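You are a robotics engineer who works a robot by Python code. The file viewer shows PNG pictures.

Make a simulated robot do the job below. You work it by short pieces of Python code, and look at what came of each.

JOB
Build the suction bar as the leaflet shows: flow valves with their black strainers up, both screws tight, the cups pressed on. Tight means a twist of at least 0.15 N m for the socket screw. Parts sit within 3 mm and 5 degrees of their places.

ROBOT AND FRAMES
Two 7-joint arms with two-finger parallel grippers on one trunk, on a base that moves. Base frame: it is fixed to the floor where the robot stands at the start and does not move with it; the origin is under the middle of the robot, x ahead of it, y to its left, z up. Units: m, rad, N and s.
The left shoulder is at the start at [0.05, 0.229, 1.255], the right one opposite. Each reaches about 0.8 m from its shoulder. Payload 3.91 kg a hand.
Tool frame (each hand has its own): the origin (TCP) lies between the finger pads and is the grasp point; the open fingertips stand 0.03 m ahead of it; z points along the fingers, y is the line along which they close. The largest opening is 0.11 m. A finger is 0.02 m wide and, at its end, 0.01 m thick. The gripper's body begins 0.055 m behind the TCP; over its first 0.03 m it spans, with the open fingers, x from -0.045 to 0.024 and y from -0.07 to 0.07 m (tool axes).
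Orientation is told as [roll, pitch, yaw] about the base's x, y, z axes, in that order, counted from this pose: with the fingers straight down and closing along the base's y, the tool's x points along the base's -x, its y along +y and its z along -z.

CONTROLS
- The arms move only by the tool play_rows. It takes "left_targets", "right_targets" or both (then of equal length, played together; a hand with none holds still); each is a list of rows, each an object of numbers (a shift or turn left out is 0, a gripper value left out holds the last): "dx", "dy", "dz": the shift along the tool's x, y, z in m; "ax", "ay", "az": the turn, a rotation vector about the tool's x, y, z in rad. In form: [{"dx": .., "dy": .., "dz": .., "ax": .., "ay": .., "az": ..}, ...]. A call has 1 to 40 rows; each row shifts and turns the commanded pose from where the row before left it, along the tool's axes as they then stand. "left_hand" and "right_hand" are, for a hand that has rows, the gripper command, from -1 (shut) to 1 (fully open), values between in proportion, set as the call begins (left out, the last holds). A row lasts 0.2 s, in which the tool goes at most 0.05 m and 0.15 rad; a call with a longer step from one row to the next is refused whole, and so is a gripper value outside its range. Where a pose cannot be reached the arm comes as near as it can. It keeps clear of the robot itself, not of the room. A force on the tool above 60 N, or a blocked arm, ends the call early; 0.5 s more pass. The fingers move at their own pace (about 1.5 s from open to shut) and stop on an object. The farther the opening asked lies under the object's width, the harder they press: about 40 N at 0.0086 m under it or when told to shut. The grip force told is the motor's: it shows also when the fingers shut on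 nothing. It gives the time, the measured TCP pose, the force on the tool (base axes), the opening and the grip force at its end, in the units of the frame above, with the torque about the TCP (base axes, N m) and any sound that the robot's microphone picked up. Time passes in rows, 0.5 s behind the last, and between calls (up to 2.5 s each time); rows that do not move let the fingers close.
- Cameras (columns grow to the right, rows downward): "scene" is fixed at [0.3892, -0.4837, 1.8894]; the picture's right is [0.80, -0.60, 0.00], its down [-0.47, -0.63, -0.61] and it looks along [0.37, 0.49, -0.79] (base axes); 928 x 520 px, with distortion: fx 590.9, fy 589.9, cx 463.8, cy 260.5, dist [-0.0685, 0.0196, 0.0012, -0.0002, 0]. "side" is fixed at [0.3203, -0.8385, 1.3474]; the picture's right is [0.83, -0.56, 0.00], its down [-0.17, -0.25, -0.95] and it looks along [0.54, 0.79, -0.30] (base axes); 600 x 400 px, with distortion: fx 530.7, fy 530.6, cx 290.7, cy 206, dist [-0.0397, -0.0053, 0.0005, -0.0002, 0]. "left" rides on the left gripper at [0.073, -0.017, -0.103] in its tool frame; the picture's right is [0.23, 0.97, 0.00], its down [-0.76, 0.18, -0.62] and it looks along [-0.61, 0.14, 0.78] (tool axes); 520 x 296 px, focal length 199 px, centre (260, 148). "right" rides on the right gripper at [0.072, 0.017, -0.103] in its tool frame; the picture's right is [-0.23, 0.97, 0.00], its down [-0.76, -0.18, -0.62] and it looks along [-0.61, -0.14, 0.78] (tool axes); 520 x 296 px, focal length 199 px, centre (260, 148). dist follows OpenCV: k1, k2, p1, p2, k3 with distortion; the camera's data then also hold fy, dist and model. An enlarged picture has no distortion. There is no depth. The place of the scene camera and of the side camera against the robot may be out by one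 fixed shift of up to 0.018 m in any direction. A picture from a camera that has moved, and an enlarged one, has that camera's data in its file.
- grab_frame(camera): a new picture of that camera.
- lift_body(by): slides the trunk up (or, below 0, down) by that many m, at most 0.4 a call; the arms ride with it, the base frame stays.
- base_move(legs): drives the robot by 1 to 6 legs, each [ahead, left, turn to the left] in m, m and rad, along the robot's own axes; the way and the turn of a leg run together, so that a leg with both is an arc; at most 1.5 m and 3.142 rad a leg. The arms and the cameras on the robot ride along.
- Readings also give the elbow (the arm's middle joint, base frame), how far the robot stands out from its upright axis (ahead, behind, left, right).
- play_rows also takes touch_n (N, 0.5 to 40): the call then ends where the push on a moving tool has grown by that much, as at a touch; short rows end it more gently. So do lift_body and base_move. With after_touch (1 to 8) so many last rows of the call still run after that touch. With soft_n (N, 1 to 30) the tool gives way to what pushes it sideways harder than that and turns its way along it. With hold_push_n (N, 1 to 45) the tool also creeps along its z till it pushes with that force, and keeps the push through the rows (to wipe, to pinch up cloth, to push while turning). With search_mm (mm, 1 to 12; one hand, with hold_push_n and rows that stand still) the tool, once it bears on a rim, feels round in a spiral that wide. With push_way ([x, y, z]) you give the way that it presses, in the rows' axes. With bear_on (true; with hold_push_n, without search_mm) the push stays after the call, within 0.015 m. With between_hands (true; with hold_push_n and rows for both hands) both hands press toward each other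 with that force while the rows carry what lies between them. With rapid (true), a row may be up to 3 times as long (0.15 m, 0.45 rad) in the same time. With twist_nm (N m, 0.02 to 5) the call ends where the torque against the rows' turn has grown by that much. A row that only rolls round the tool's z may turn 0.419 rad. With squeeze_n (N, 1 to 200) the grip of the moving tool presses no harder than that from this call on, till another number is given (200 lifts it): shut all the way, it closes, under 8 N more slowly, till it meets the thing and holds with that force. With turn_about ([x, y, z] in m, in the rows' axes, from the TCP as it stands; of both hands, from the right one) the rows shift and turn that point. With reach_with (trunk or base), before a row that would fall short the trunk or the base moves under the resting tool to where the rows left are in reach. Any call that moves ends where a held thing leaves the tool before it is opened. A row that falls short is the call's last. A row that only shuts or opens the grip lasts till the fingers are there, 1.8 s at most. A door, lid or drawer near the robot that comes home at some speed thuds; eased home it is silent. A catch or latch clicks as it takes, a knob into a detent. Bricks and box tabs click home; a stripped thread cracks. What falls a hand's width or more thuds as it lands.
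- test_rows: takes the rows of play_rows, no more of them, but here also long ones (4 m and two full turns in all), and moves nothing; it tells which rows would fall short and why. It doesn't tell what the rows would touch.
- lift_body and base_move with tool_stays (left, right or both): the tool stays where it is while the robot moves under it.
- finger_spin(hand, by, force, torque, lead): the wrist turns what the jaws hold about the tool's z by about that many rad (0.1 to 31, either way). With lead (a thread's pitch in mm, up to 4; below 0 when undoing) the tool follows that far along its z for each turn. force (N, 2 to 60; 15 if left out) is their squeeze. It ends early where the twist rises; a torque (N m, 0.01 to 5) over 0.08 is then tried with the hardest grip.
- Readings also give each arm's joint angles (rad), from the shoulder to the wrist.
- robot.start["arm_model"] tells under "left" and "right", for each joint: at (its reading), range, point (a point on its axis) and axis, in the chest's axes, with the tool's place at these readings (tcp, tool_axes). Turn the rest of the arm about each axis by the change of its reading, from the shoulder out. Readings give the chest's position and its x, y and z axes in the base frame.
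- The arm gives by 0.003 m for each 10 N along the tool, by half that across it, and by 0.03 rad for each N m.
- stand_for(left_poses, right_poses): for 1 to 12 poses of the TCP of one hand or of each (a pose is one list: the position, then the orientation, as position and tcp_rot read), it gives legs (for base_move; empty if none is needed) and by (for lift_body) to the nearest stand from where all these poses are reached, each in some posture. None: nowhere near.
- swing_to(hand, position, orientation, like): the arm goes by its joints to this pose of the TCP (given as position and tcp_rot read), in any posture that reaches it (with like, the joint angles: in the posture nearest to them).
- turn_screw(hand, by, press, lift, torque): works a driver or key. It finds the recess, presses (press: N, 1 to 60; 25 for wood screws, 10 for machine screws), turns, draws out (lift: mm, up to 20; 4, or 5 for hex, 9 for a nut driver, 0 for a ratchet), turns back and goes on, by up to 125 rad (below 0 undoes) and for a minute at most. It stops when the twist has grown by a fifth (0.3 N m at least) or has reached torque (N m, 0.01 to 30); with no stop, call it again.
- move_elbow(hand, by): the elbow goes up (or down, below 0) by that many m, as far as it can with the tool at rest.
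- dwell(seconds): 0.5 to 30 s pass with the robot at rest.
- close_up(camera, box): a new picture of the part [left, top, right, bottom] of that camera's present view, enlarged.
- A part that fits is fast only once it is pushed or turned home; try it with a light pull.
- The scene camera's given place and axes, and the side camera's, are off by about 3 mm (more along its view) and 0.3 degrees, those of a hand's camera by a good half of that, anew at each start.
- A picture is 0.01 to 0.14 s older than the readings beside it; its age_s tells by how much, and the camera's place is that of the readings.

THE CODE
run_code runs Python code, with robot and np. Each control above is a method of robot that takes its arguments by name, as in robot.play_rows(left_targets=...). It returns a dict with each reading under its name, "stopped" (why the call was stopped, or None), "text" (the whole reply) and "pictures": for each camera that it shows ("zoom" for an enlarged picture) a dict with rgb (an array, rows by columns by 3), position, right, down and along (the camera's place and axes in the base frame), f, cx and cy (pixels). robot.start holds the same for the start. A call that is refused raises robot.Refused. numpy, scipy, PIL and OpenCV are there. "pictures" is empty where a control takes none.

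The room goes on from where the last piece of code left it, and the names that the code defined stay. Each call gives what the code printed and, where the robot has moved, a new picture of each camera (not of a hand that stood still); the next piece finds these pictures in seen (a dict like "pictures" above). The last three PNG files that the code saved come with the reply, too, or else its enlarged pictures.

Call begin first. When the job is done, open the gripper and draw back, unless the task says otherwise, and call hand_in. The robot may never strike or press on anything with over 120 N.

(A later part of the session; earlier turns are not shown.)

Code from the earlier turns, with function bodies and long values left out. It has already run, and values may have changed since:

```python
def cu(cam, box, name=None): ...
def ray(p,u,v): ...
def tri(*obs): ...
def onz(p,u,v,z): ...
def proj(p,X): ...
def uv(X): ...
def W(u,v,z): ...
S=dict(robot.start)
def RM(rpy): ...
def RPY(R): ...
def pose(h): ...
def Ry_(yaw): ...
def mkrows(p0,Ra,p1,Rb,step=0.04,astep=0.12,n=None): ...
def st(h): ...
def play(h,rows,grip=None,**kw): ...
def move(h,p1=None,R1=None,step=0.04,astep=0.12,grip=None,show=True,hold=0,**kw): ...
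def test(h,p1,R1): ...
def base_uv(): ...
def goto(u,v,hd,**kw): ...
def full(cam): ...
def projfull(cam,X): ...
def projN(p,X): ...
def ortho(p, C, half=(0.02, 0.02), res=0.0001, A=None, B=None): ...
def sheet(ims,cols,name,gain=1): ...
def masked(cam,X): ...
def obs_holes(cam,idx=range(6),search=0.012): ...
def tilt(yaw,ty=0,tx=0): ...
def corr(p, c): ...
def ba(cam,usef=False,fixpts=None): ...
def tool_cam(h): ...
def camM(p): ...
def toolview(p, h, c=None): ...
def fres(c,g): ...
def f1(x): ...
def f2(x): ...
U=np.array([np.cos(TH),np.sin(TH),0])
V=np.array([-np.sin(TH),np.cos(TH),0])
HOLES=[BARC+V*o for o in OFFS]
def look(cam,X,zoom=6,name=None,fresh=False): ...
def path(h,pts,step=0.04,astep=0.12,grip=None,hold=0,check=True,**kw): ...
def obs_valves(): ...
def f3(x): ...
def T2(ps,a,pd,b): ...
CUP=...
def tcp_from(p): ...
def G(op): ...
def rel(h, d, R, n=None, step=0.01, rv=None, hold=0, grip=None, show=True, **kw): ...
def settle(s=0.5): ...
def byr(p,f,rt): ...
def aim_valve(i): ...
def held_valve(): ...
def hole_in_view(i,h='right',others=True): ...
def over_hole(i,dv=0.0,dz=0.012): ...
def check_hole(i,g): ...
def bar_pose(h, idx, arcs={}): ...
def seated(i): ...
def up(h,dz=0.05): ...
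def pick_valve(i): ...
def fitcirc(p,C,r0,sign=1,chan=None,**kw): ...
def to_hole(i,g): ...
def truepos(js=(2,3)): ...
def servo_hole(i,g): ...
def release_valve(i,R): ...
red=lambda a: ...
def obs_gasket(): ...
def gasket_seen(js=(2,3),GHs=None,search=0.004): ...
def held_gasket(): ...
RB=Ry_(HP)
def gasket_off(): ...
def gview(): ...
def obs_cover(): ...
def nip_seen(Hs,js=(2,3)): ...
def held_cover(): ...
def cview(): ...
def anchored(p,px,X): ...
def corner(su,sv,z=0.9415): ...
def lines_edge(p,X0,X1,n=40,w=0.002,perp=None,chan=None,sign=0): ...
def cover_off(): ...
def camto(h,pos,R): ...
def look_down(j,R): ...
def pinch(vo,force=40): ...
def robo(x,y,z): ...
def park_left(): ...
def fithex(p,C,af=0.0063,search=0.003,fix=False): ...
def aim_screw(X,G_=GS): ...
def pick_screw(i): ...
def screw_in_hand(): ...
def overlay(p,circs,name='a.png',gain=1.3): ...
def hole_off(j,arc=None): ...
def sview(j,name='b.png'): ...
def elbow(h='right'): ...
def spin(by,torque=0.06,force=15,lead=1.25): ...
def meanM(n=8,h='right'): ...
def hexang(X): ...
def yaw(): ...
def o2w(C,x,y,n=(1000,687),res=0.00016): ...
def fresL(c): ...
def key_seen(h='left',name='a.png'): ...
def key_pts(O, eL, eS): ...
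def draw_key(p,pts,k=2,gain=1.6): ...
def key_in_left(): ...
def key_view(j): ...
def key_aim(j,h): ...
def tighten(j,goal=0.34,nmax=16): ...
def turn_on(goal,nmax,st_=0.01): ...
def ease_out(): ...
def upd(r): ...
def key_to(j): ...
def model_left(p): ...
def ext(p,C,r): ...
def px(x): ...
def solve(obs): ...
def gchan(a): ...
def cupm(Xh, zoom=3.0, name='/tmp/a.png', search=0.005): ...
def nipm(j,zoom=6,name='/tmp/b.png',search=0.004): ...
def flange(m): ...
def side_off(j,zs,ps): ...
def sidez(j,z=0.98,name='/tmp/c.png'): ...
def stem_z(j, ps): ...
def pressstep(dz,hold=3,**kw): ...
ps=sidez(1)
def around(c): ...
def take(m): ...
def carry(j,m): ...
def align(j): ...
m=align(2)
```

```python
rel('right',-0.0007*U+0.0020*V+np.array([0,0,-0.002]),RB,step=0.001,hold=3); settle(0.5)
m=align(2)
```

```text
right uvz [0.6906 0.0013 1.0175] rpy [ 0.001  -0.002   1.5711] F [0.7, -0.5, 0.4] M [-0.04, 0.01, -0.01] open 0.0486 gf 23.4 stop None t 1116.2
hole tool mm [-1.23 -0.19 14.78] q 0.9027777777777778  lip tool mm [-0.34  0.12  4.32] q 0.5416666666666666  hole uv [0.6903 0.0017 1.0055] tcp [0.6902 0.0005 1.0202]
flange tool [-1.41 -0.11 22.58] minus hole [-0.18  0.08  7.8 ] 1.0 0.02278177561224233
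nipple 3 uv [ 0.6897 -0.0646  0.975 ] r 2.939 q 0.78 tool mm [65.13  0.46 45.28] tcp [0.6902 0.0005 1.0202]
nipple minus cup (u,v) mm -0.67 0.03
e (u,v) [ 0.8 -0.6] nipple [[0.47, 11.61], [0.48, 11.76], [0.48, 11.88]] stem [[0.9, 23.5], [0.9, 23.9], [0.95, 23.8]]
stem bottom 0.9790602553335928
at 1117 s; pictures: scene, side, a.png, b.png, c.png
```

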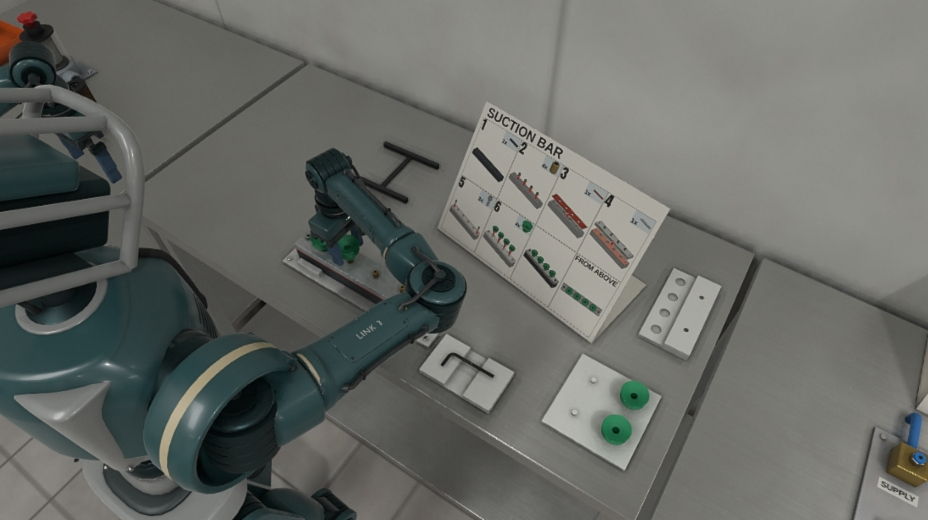

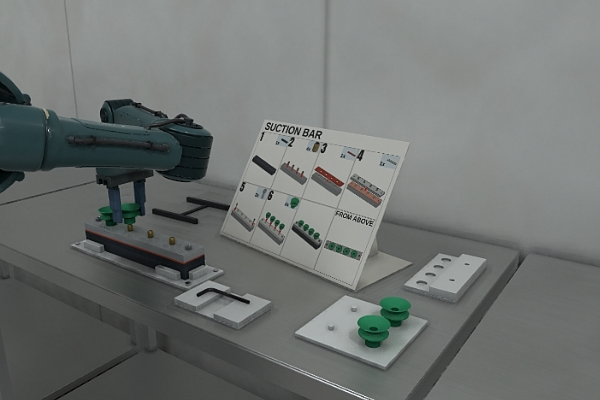

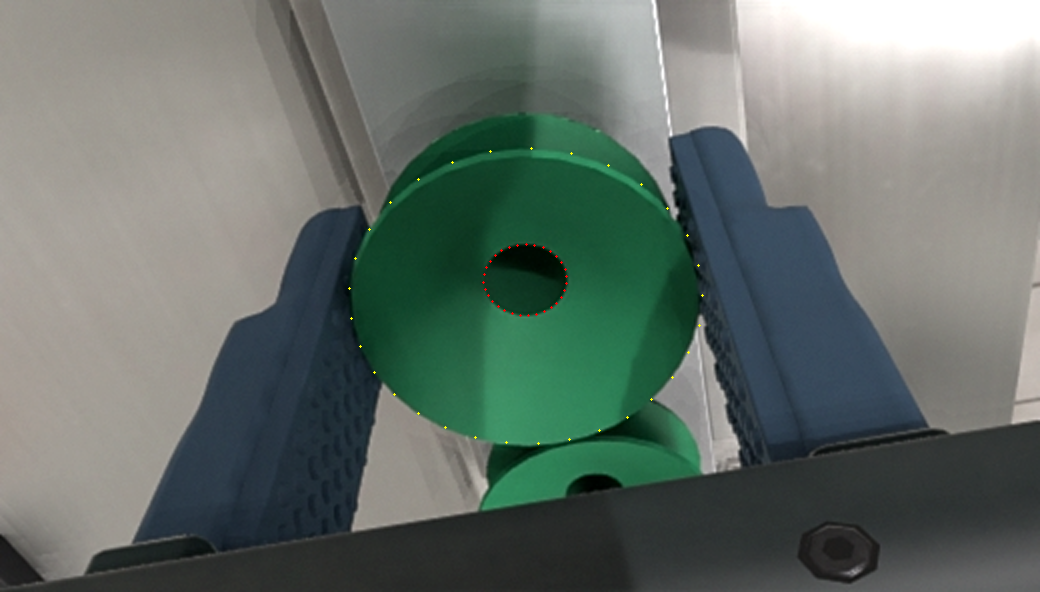

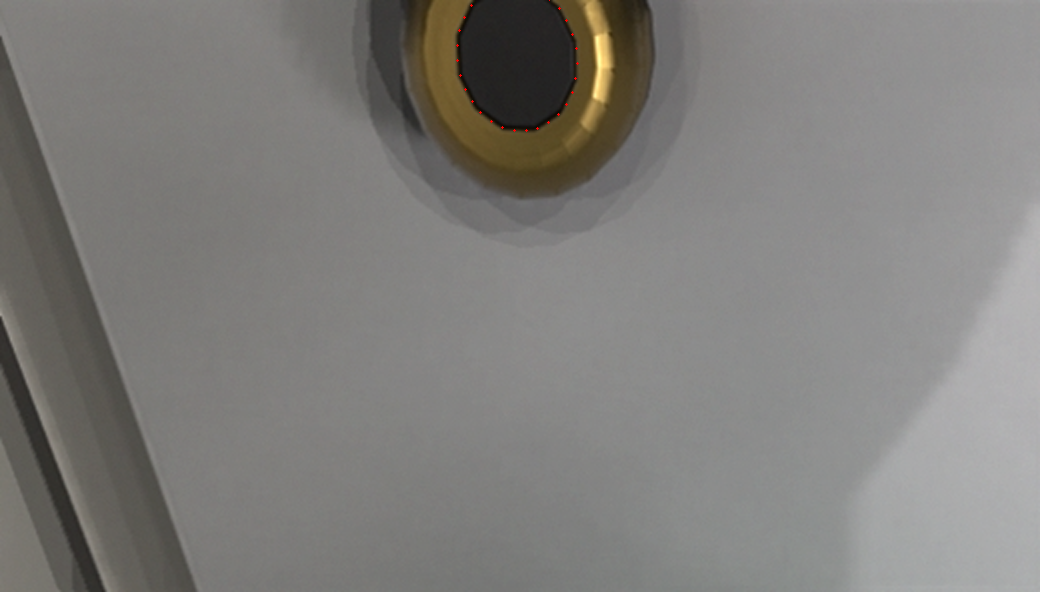

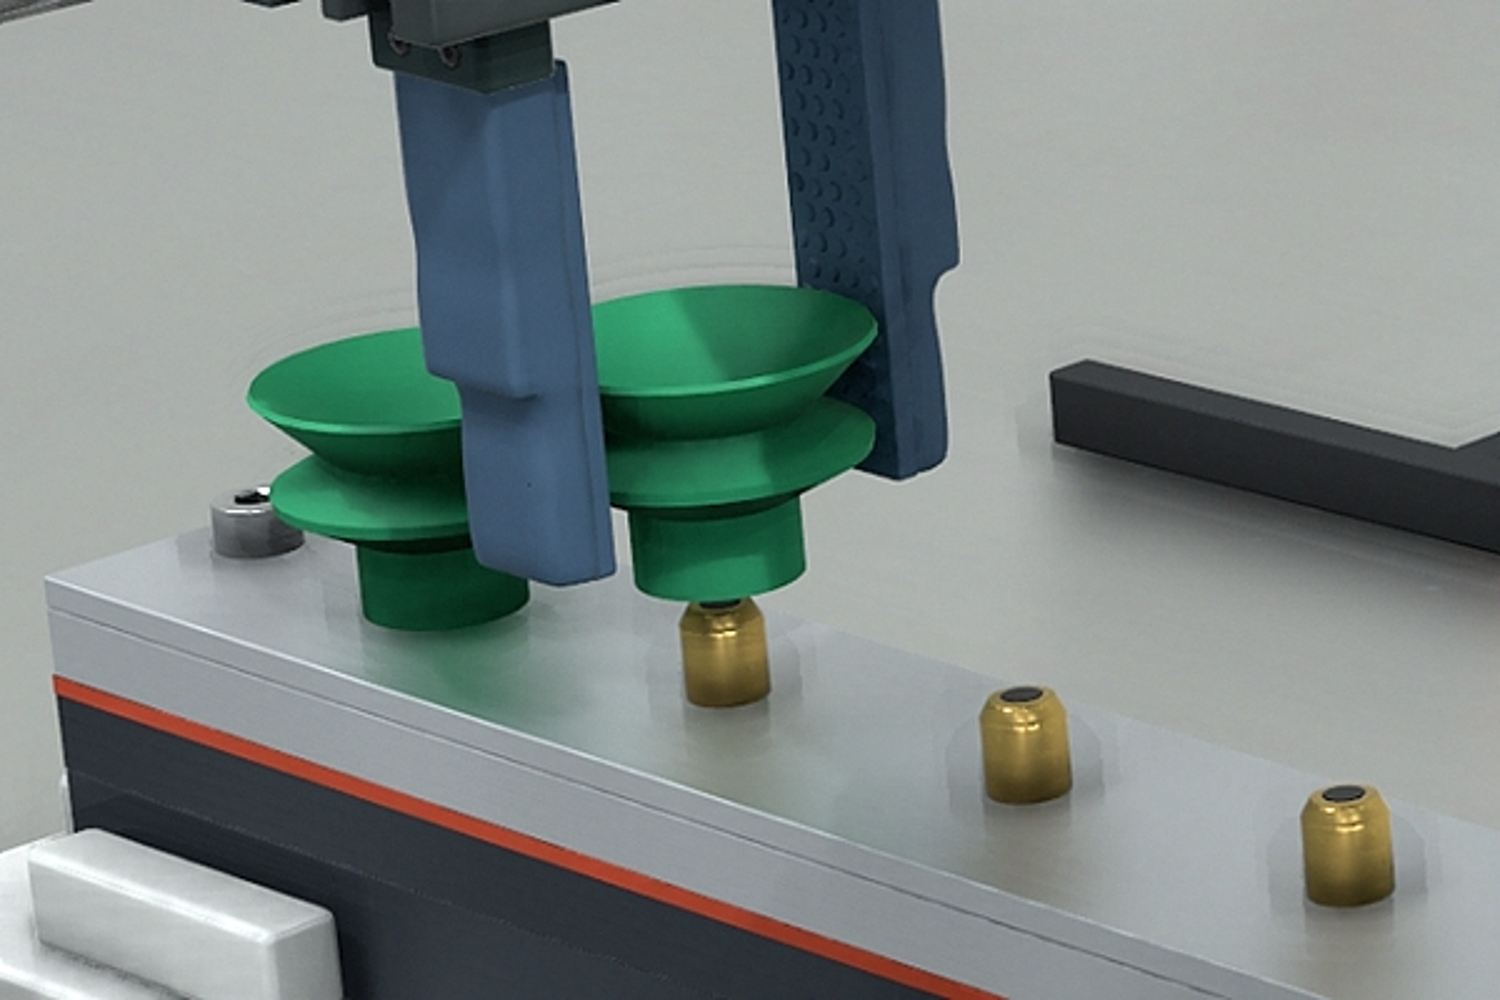

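```python
def seat(j,du,dv,gap):
    r=rel('right',du*U+dv*V+np.array([0,0,-0.001]),RB,n=1,hold=2)
    r=rel('right',[0,0,-(gap-0.001-0.0015)],RB,step=0.001,touch_n=5)
    ps=sidez(j); z=stem_z(j,ps); print('stem z',z)
    if r['stopped'] and z>0.9635: print('stopped early'); return
    for i in range(14):
        F=pressstep(0.001 if i<4 else 0.002)
        if F[2]>14: break
    ps=sidez(j); print('stem z',stem_z(j,ps))
seat(2,-0.0004,0.0,0.019)
```

```text
right uvz [0.6874 0.0018 1.0162] rpy [-0.001  -0.002   1.5711] F [-0.5, 1.2, 0.1] M [0.0, 0.02, 0.01] open 0.0486 gf 23.1 stop None t 1117.4
   NEW READING: heard = snap
right uvz [0.6911 0.0013 1.0003] rpy [0.001  0.005  1.5691] F [-0.2, -0.1, 0.8] M [0.09, -0.15, 0.06] open 0.0486 gf 23.5 stop None t 1121.2
   >> heard: snap
stem z 0.9604499999999992
z 1.0003 Fmean(u,v,z) [2.3 1.1 2.3] M [0.04, -0.1, 0.01] stop None []
z 1.0003 Fmean(u,v,z) [ 2.9 -0.4  4.2] M [-0.07, 0.14, 0.04] stop None []
z 1.0003 Fmean(u,v,z) [ 3.5 -0.3  6.2] M [-0.04, 0.03, 0.04] stop None []
z 1.0003 Fmean(u,v,z) [ 2.7 -0.4  8.1] M [-0.02, 0.03, -0.02] stop None []
z 1.0003 Fmean(u,v,z) [ 2.1  0.1 12.3] M [-0.04, 0.09, -0.01] stop None []
z 1.0003 Fmean(u,v,z) [ 1.9 -0.6 16.1] M [-0.09, 0.12, 0.0] stop None []
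stem z 0.9605499999999992
at 1127 s; pictures: scene, right, side, c.png
```

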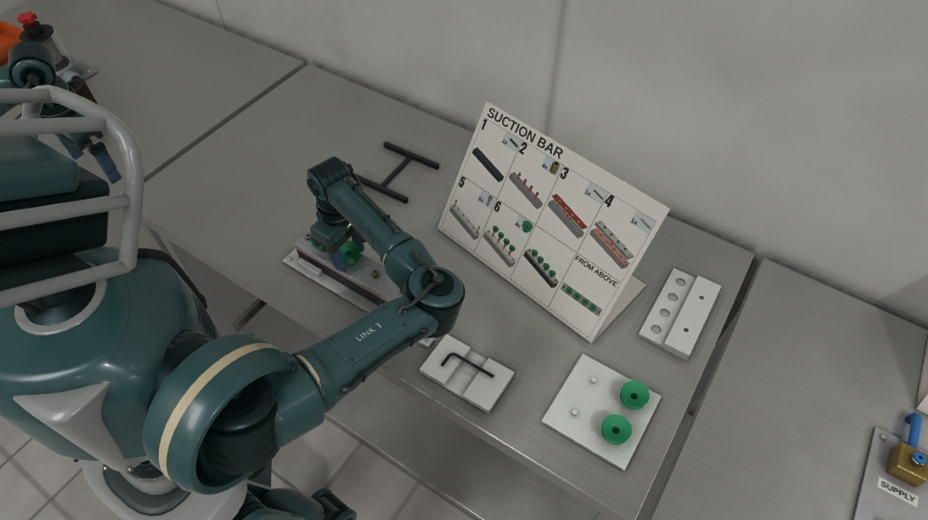

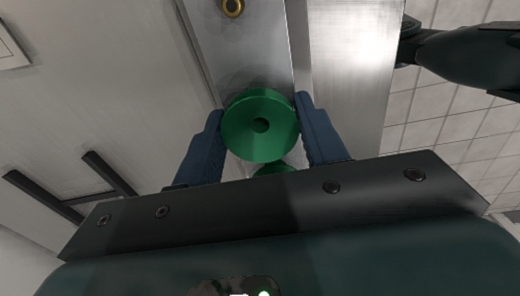

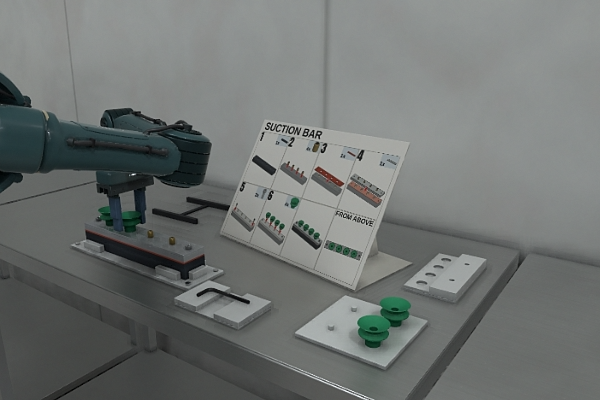

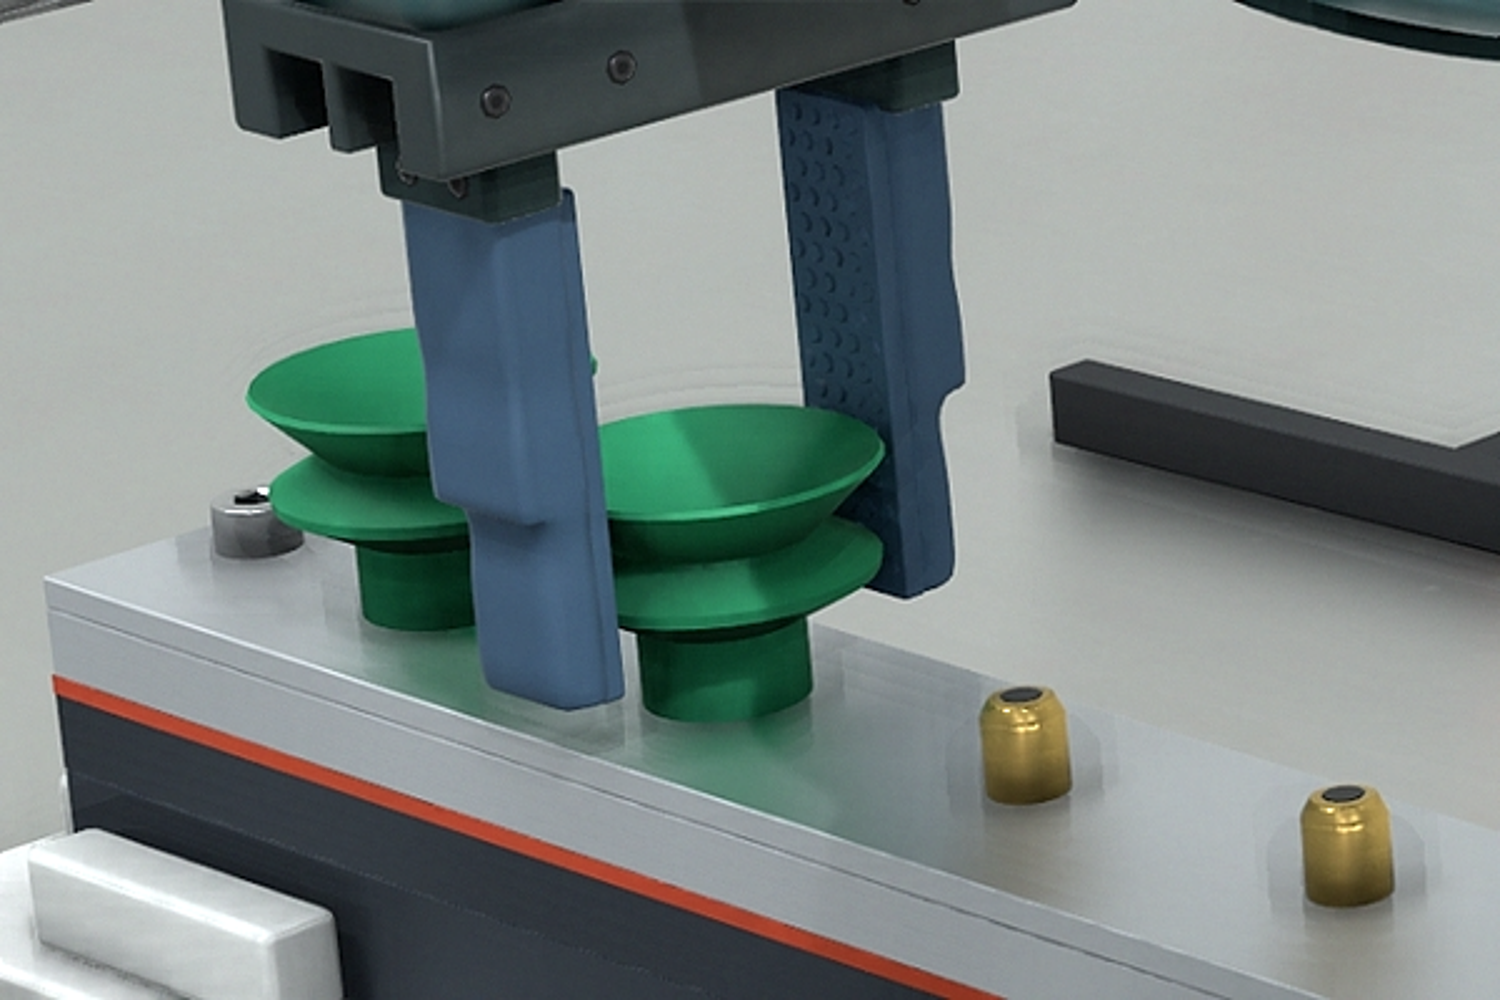

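```python
def pull_release(j):
    F=pressstep(-0.006)
    for i in range(10):
        F=pressstep(-0.001)
        if F[2]<-2.5: break
    ps=sidez(j); z=stem_z(j,ps); print('stem z under pull',z)
    assert F[2]<-2.5 and z<0.9615
    F=pressstep(0.0025)
    r=play('right',[{}]*4,G(0.064)); st('right')
    rel('right',[0,0,0.075],RB,step=0.008,hold=1)
    ps=sidez(j,name='/tmp/b.png'); print('stem z',stem_z(j,ps))
pull_release(2)
m=around(CUP[3])
```

```text
z 1.0003 Fmean(u,v,z) [ 3.5 -0.6  4.1] M [0.05, -0.03, 0.03] stop None []
z 1.0003 Fmean(u,v,z) [ 3.6 -0.5  2.6] M [0.06, 0.01, 0.05] stop None []
z 1.0003 Fmean(u,v,z) [3.7 0.3 0.2] M [0.02, 0.0, 0.05] stop None []
z 1.0003 Fmean(u,v,z) [ 1.6 -1.6 -2.1] M [0.0, -0.05, 0.02] stop None []
z 1.0003 Fmean(u,v,z) [ 0.4 -0.4 -7. ] M [0.04, -0.07, -0.05] stop None []
stem z under pull 0.9604999999999992
z 1.0003 Fmean(u,v,z) [-0.7 -0.8 -0.6] M [0.01, -0.01, -0.01] stop None []
right uvz [0.6908 0.0012 1.0003] rpy [0.001  0.008  1.5681] F [0.9, -1.0, 0.0] M [-0.02, 0.02, -0.03] open 0.0638 gf 0.1 stop None t 1134.8
right uvz [0.6876 0.0033 1.0738] rpy [0.001  0.008  1.5681] F [0.5, 0.3, 0.4] M [-0.04, 0.01, 0.0] open 0.0638 gf 0.0 stop None t 1137.2
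stem z 0.9604999999999992
right uvz [ 0.6685 -0.5911  1.0738] rpy [ 0.002  -0.005   1.5741] F [-0.3, -0.3, 0.2] M [-0.04, -0.02, 0.04] open 0.0595 gf 0.0 stop None t 1141.2
   elbow [ 0.3767 -0.524   1.2396] q [1.335, 1.356, -1.227, 1.194, 1.485, -1.66, -1.74]
right uvz [ 0.6733 -0.5894  1.005 ] rpy [-0.002   0.004   1.5721] F [0.2, 0.3, 0.7] M [0.02, -0.02, -0.01] open 0.0595 gf 0.0 stop None t 1142.8
   elbow [ 0.3821 -0.5206  1.2225] q [1.192, 1.335, -1.262, 1.173, 1.51, -1.478, -1.735]
hole tool mm [-2.24  3.76 74.3 ] q 1.0  lip tool mm [-1.71  3.8  63.9 ] q 0.6388888888888888  hole uv [ 0.6704 -0.5871  0.9329] tcp [ 0.6738 -0.5889  1.0072]
right uvz [ 0.6708 -0.5897  0.9795] rpy [-0.002   0.004   1.5721] F [-0.2, 0.3, 0.1] M [0.0, 0.03, -0.01] open 0.0595 gf 0.0 stop None t 1145.0
hole tool mm [-1.39  1.45 47.75] q 1.0  lip tool mm [-1.58  1.25 38.63] q 0.6527777777777778  hole uv [ 0.6701 -0.5872  0.9334] tcp [ 0.6714 -0.5884  0.9812]
right uvz [ 0.6691 -0.5865  0.9445] rpy [-0.002   0.004   1.5721] F [0.1, 0.0, 0.2] M [-0.02, -0.01, 0.03] open 0.0595 gf 0.1 stop None t 1148.0
hole tool mm [ 1.6  -0.63 12.35] q 1.0  lip tool mm [ 1.48 -0.79  3.34] q 0.6666666666666666  hole uv [ 0.6709 -0.5878  0.9331] tcp [ 0.6703 -0.5861  0.9454]
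flange tool [ 1.22 -0.67 20.14] minus hole [-0.38 -0.03  7.8 ] 1.0 0.023224725631005444
at 1149 s; pictures: scene, right, side, b.png, c.png, a.png
```

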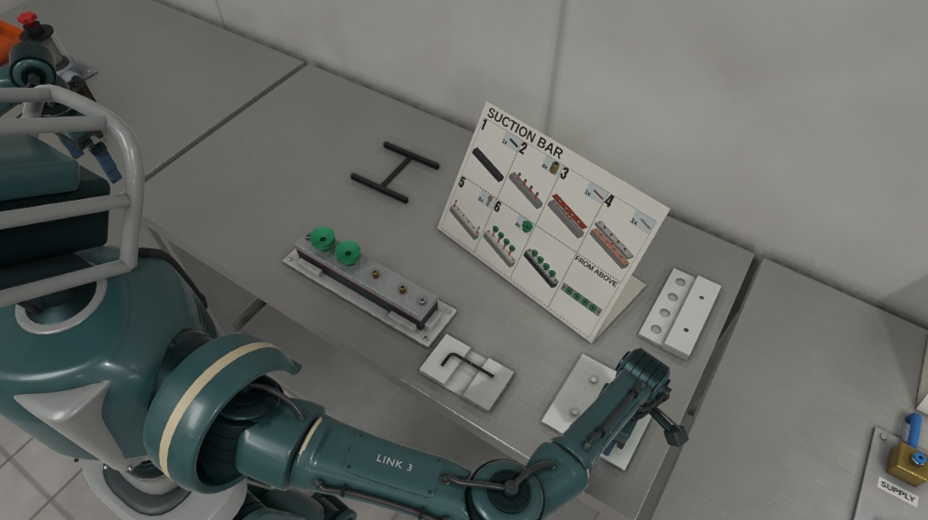

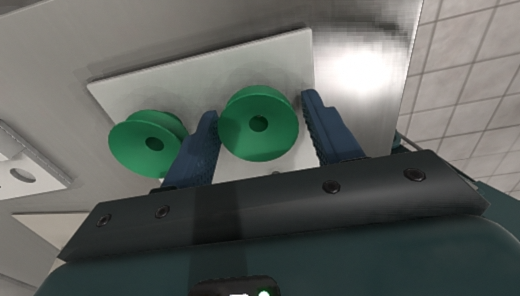

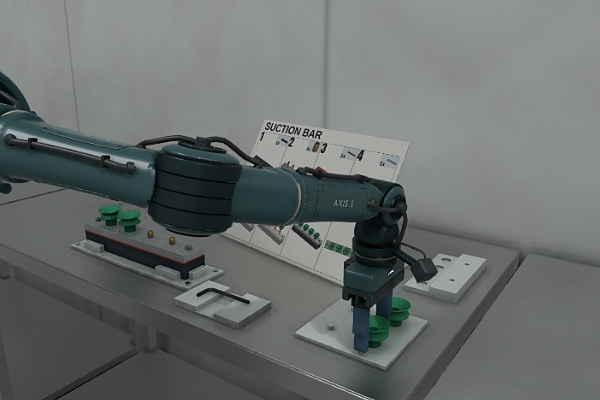

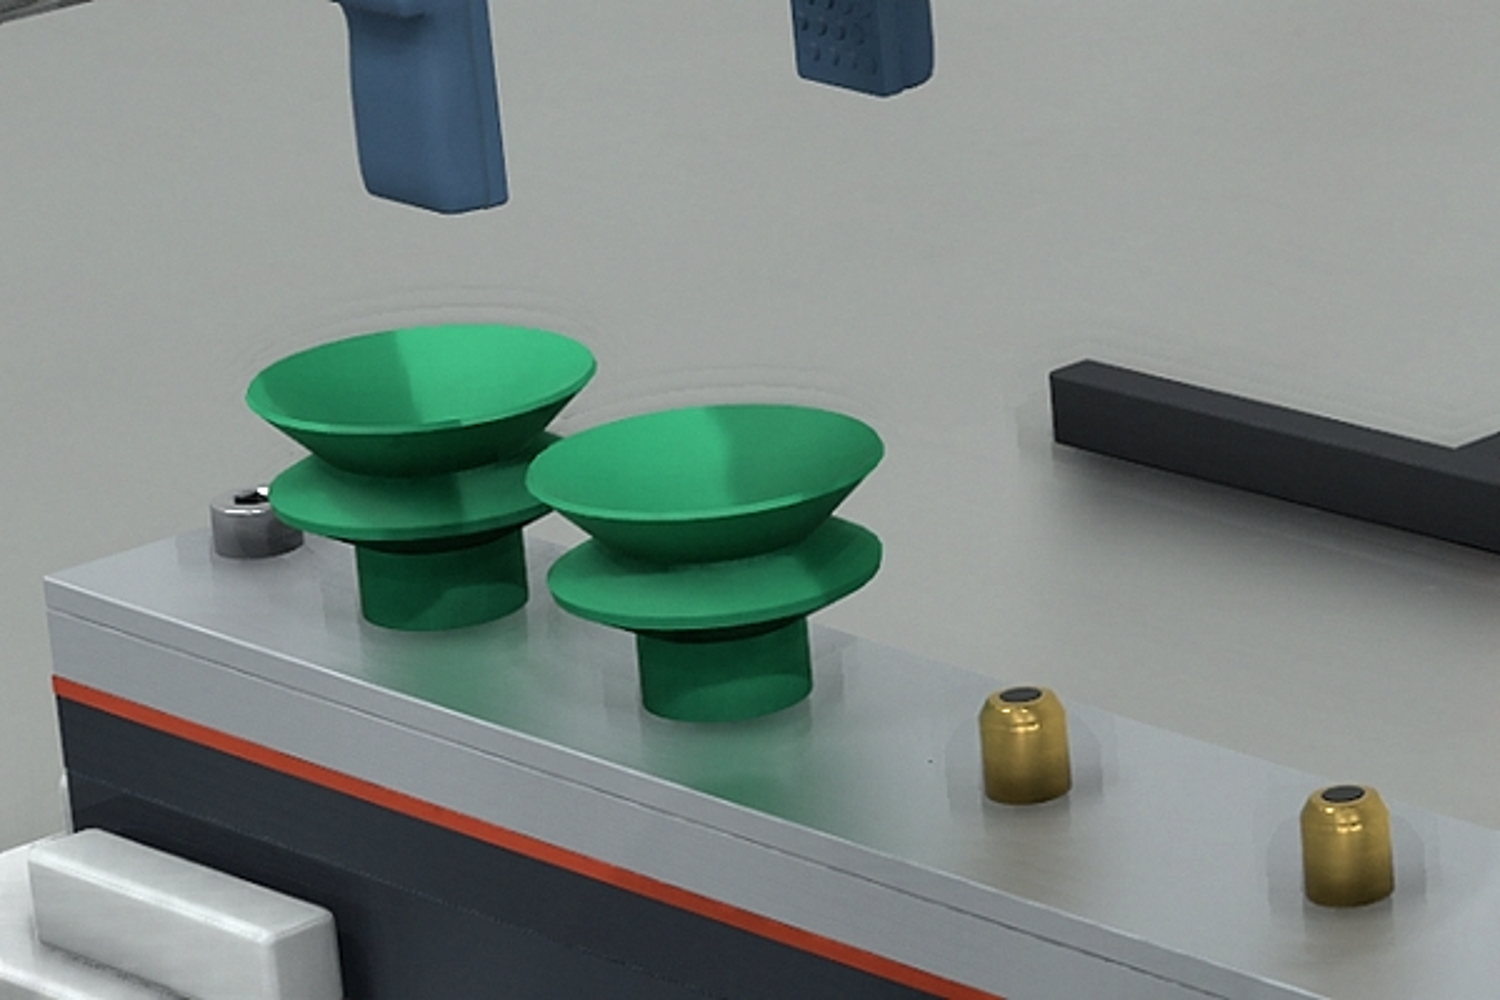

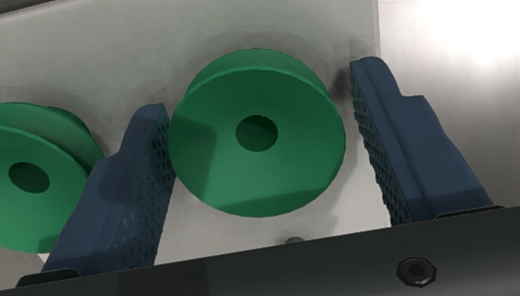

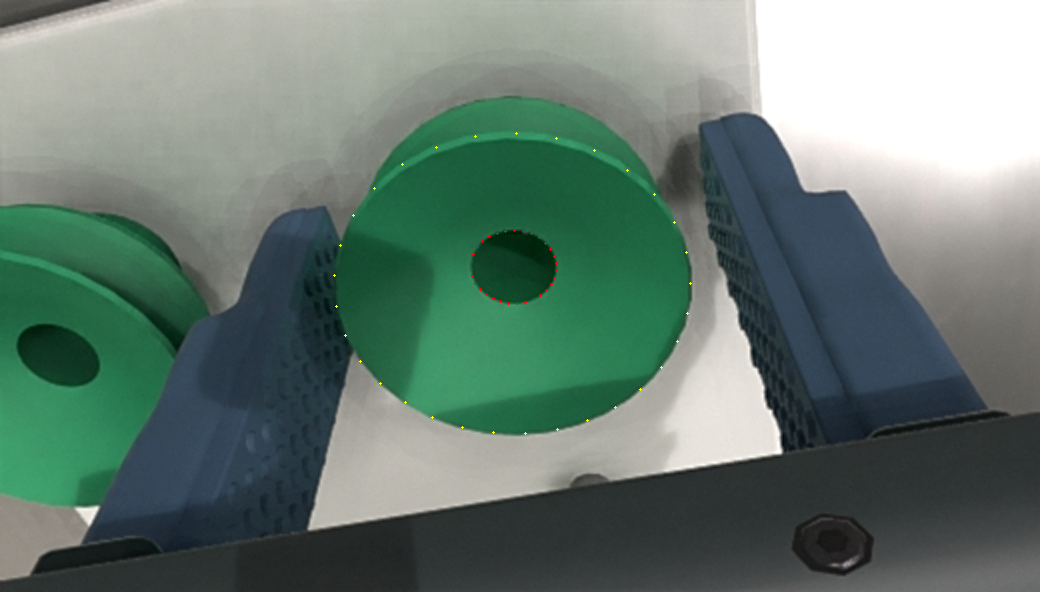

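```python
m=take(m); carry(3,m); m=align(3)
```

```text
right uvz [ 0.6698 -0.5886  0.9455] rpy [-0.002   0.004   1.5721] F [0.2, -0.4, -0.1] M [0.02, -0.01, 0.0] open 0.0595 gf 0.0 stop None t 1149.6
hole tool mm [ 0.75 -0.07 12.44] q 0.9861111111111112  lip tool mm [ 0.54 -0.23  3.5 ] q 0.6388888888888888  hole uv [ 0.6704 -0.5875  0.934 ] tcp [ 0.6703 -0.5867  0.9464]
right uvz [ 0.6697 -0.5886  0.9454] rpy [-0.002   0.004   1.5721] F [0.1, 0.3, -0.4] M [0.0, -0.02, 0.01] open 0.0484 gf 23.4 stop None t 1152.1
right uvz [ 0.671  -0.5864  0.9671] rpy [-0.004   0.004   1.5721] F [0.7, 0.4, 0.5] M [-0.01, 0.03, 0.0] open 0.0484 gf 23.7 stop None t 1153.9
hole tool mm [ 0.68 -0.14 12.48] q 1.0  lip tool mm [ 0.56 -0.41  3.5 ] q 0.5416666666666666  hole uv [ 0.6708 -0.5882  0.955 ] tcp [ 0.6706 -0.5874  0.9674]
flange tool [ 0.28 -0.13 20.28] minus hole [-0.4   0.01  7.8 ] 1.0 0.0247331810517646
right uvz [ 0.6675 -0.5909  1.0779] rpy [ 0.003  -0.003   1.5621] F [-0.7, -0.6, 0.4] M [0.02, 0.02, -0.02] open 0.0484 gf 23.5 stop None t 1156.1
   elbow [ 0.38   -0.5235  1.2408] q [1.351, 1.36, -1.23, 1.203, 1.484, -1.672, -1.723]
right uvz [ 0.6901 -0.0589  1.076 ] rpy [-0.002   0.002   1.5711] F [-1.3, -0.6, -0.6] M [0.0, 0.02, 0.01] open 0.0484 gf 23.0 stop None t 1159.8
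   elbow [ 0.5795 -0.3321  1.2078] q [1.396, 0.426, -1.312, 1.709, 1.435, -1.777, -0.316]
right uvz [ 0.6921 -0.0654  1.0782] rpy [-0.002   0.002   1.5711] F [0.7, 0.1, 0.0] M [0.0, 0.0, 0.01] open 0.0484 gf 23.3 stop None t 1160.7
   elbow [ 0.5801 -0.3374  1.2099] q [1.4, 0.44, -1.307, 1.712, 1.44, -1.78, -0.325]
nipple 3 uv [ 0.6898 -0.0641  0.975 ] r 2.835 q 1.0 tool mm [ -0.31   1.7  103.48] tcp [ 0.6912 -0.0641  1.0785]
right uvz [ 0.6905 -0.0618  1.021 ] rpy [0.     0.002  1.5711] F [0.5, 0.3, -0.2] M [-0.01, 0.04, 0.01] open 0.0484 gf 23.4 stop None t 1164.4
hole tool mm [ 0.63 -0.14 12.57] q 1.0  lip tool mm [ 1.17 -0.07  2.94] q 0.5416666666666666  hole uv [ 0.69   -0.061   1.0088] tcp [ 0.6899 -0.0604  1.0214]
flange tool [ 0.32 -0.05 20.37] minus hole [-0.31  0.1   7.8 ] 0.9861111111111112 0.058525903153819336
nipple 4 uv [ 0.6897 -0.1284  0.975 ] r 2.93 q 0.64 tool mm [67.94  0.18 46.59] tcp [ 0.6899 -0.0604  1.0214]
nipple minus cup (u,v) mm -0.32 -1.0
e (u,v) [ 0.78 -0.63] nipple [[0.06, 11.64], [0.07, 11.79], [0.09, 11.94]] stem [[-0.77, 23.35], [-0.75, 23.7], [-0.65, 23.5]]
stem bottom 0.9824340942463488
at 1165 s; pictures: scene, right, side, a.png, b.png, c.png
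```

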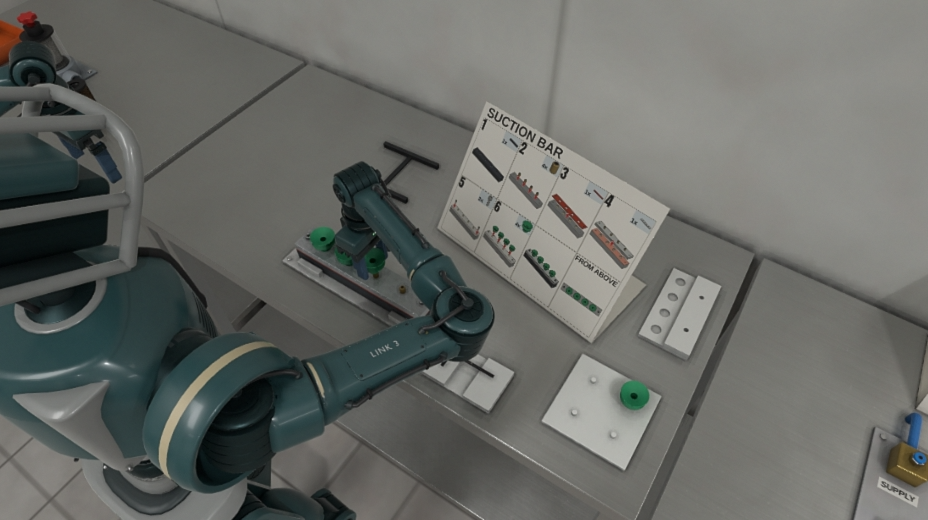

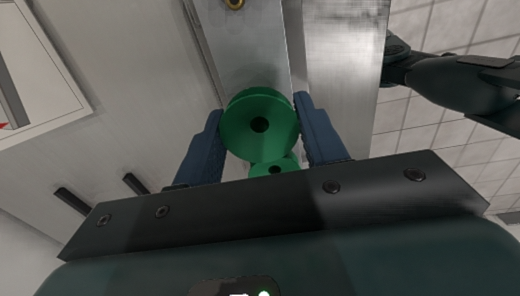

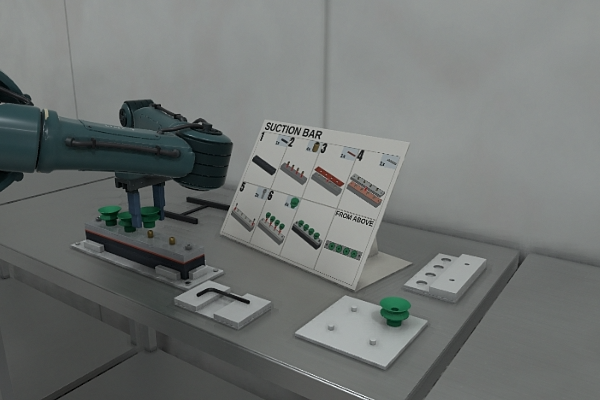

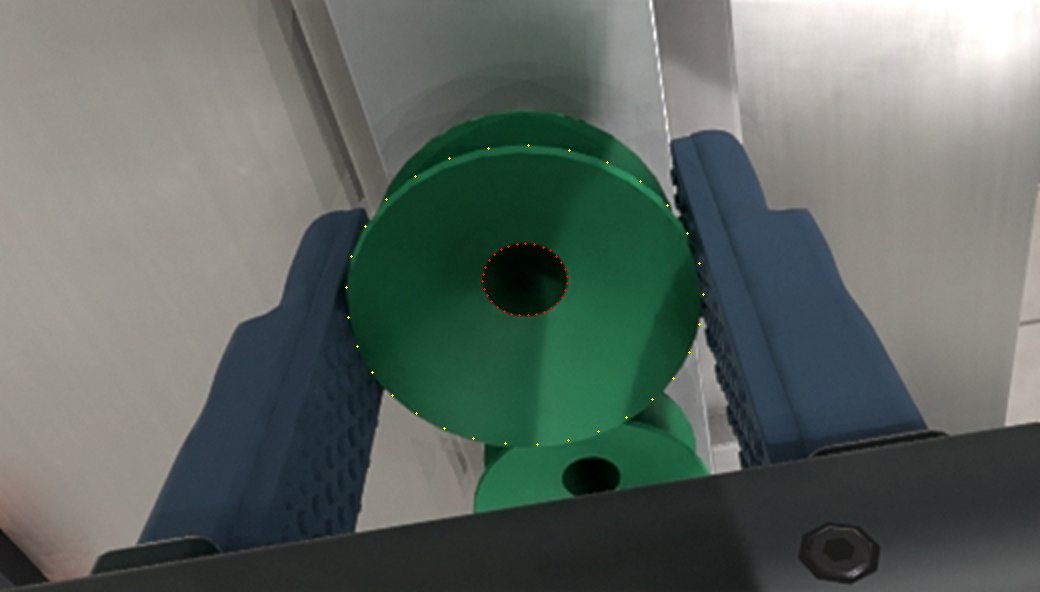

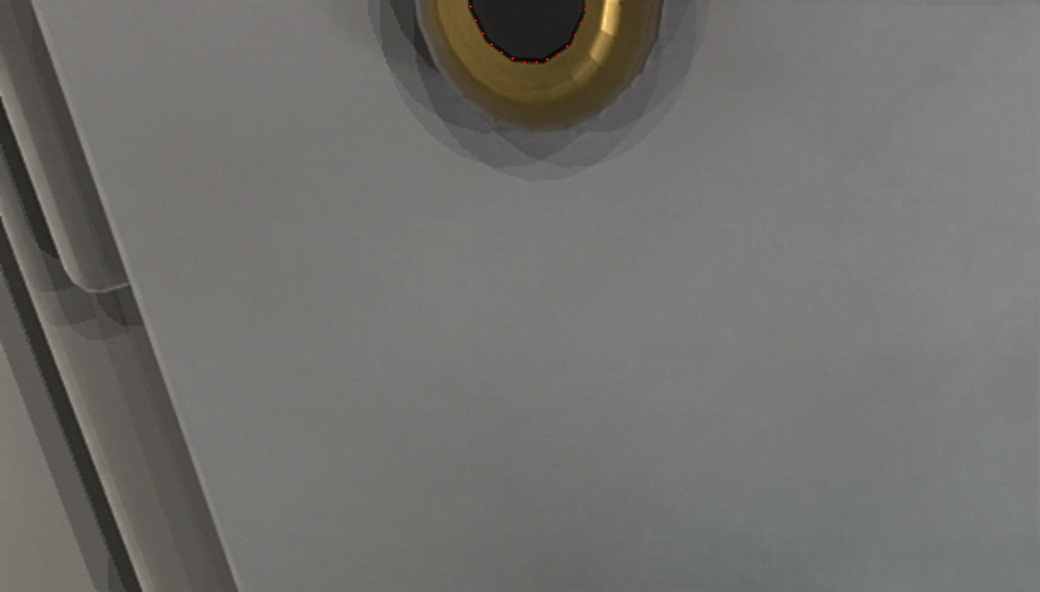

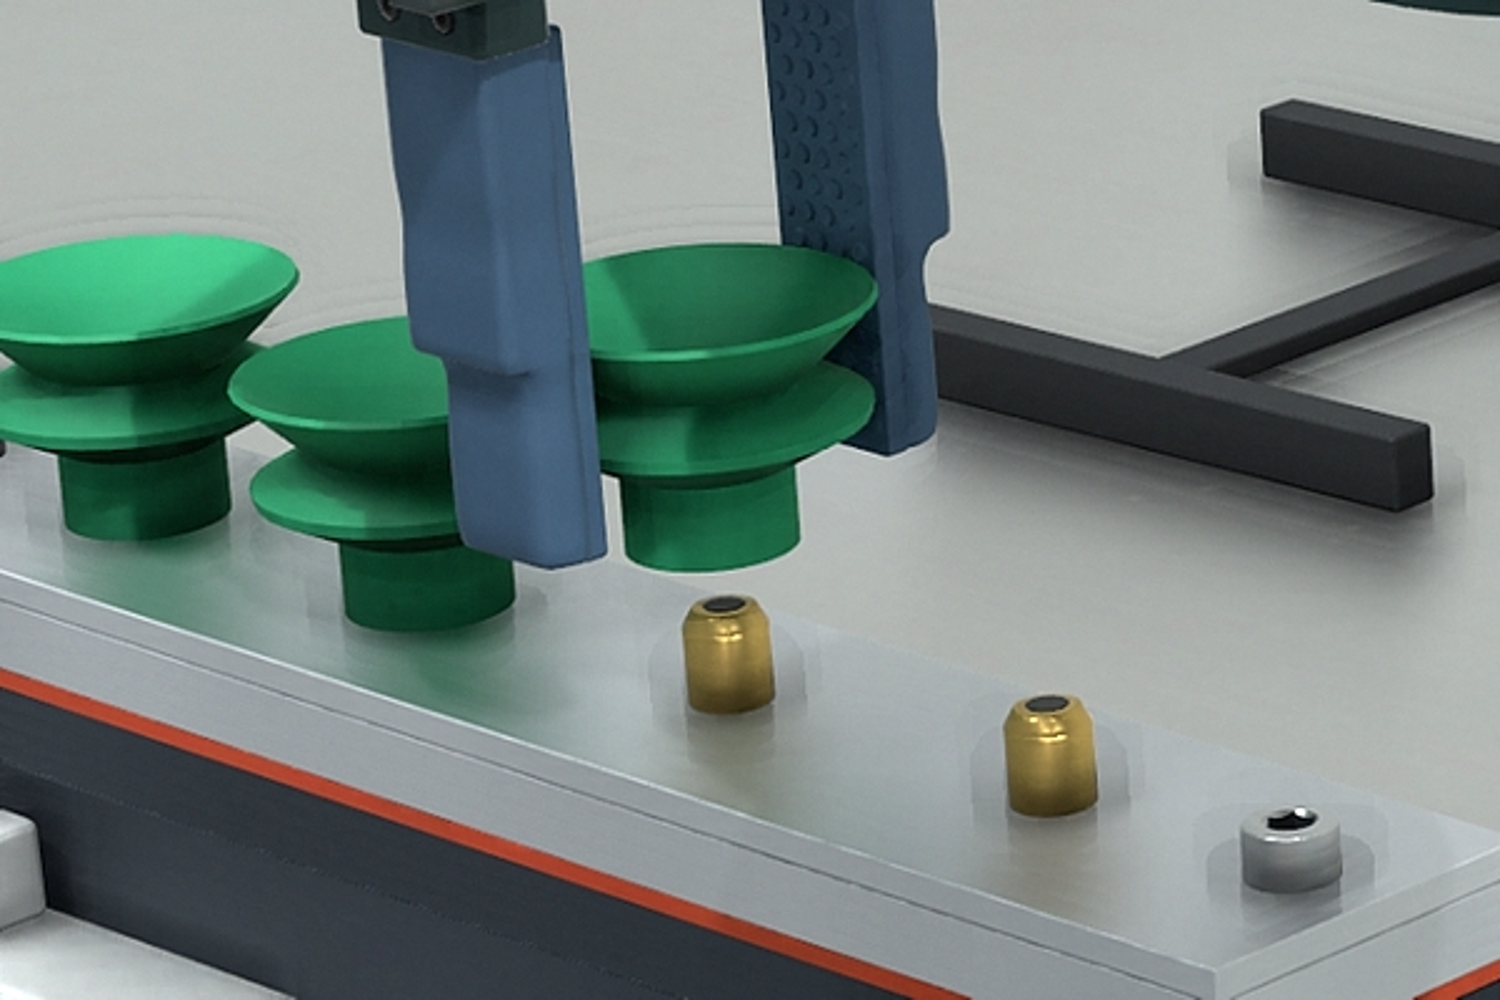

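```python
rel('right',-0.0010*V+np.array([0,0,-0.003]),RB,step=0.001,hold=3); settle(0.5)
m=align(3)
n2=nipm(4); e=n2['C']+(HOLES[3]-HOLES[4])-m['Ch']
if np.hypot(e@U,e@V)<0.0013:
    seat(3,0.6*(e@U+0.0002),0.6*(e@V-0.0002),m['Ch'][2]-0.0264-0.960)
```

```text
right uvz [ 0.6902 -0.0625  1.0177] rpy [0.     0.002  1.5711] F [-0.2, 0.3, -0.4] M [-0.01, -0.03, 0.01] open 0.0484 gf 23.3 stop None t 1166.4
hole tool mm [ 0.68 -0.12 12.5 ] q 1.0  lip tool mm [1.4  0.09 2.33] q 0.6111111111111112  hole uv [ 0.6892 -0.0631  1.0058] tcp [ 0.689  -0.0624  1.0183]
flange tool [ 0.34 -0.06 20.3 ] minus hole [-0.34  0.07  7.8 ] 1.0 0.05203996319269946
nipple 4 uv [ 0.6885 -0.1296  0.975 ] r 2.931 q 0.64 tool mm [67.14  0.67 43.42] tcp [ 0.689  -0.0624  1.0183]
nipple minus cup (u,v) mm -0.73 -0.13
e (u,v) [ 0.78 -0.63] nipple [[0.06, 11.7], [0.06, 11.82], [0.09, 11.94]] stem [[0.28, 23.55], [0.28, 23.55], [0.28, 23.75]]
stem bottom 0.9793524312876785
nipple 4 uv [ 0.6885 -0.1296  0.975 ] r 2.946 q 0.64 tool mm [67.14  0.67 43.42] tcp [ 0.689  -0.0624  1.0183]
right uvz [ 0.6894 -0.0624  1.0162] rpy [0.     0.002  1.5711] F [-0.3, 0.3, -0.1] M [0.0, -0.01, -0.02] open 0.0484 gf 23.4 stop None t 1167.6
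right uvz [ 0.6903 -0.0641  1.0005] rpy [0.     0.     1.5711] F [-2.1, 1.3, 1.2] M [0.09, 0.05, -0.03] open 0.0484 gf 23.2 stop None t 1171.3
stem z 0.962349999999999
z 0.9979 Fmean(u,v,z) [-0.6  2.8  1.5] M [0.04, 0.07, 0.05] stop None []
z 0.9988 Fmean(u,v,z) [-0.7  2.8  1.4] M [0.07, 0.08, -0.01] stop None []
   NEW READING: heard = snap
   >> heard: snap
z 0.9974 Fmean(u,v,z) [-0.2  3.   4. ] M [-0.02, -0.03, -0.01] stop None [('heard', 'snap')]
z 0.9974 Fmean(u,v,z) [-0.2  3.3  4.4] M [-0.06, -0.01, 0.02] stop None []
z 0.9974 Fmean(u,v,z) [-1.5  1.8  8.5] M [-0.08, -0.02, -0.01] stop None []
z 0.9974 Fmean(u,v,z) [-1.6  1.7 12.7] M [-0.08, 0.07, -0.02] stop None []
z 0.9974 Fmean(u,v,z) [-0.5  1.9 16.5] M [-0.11, 0.15, -0.07] stop None []
stem z 0.9559499999999997
at 1178 s; pictures: scene, right, side, a.png, b.png, c.png
```

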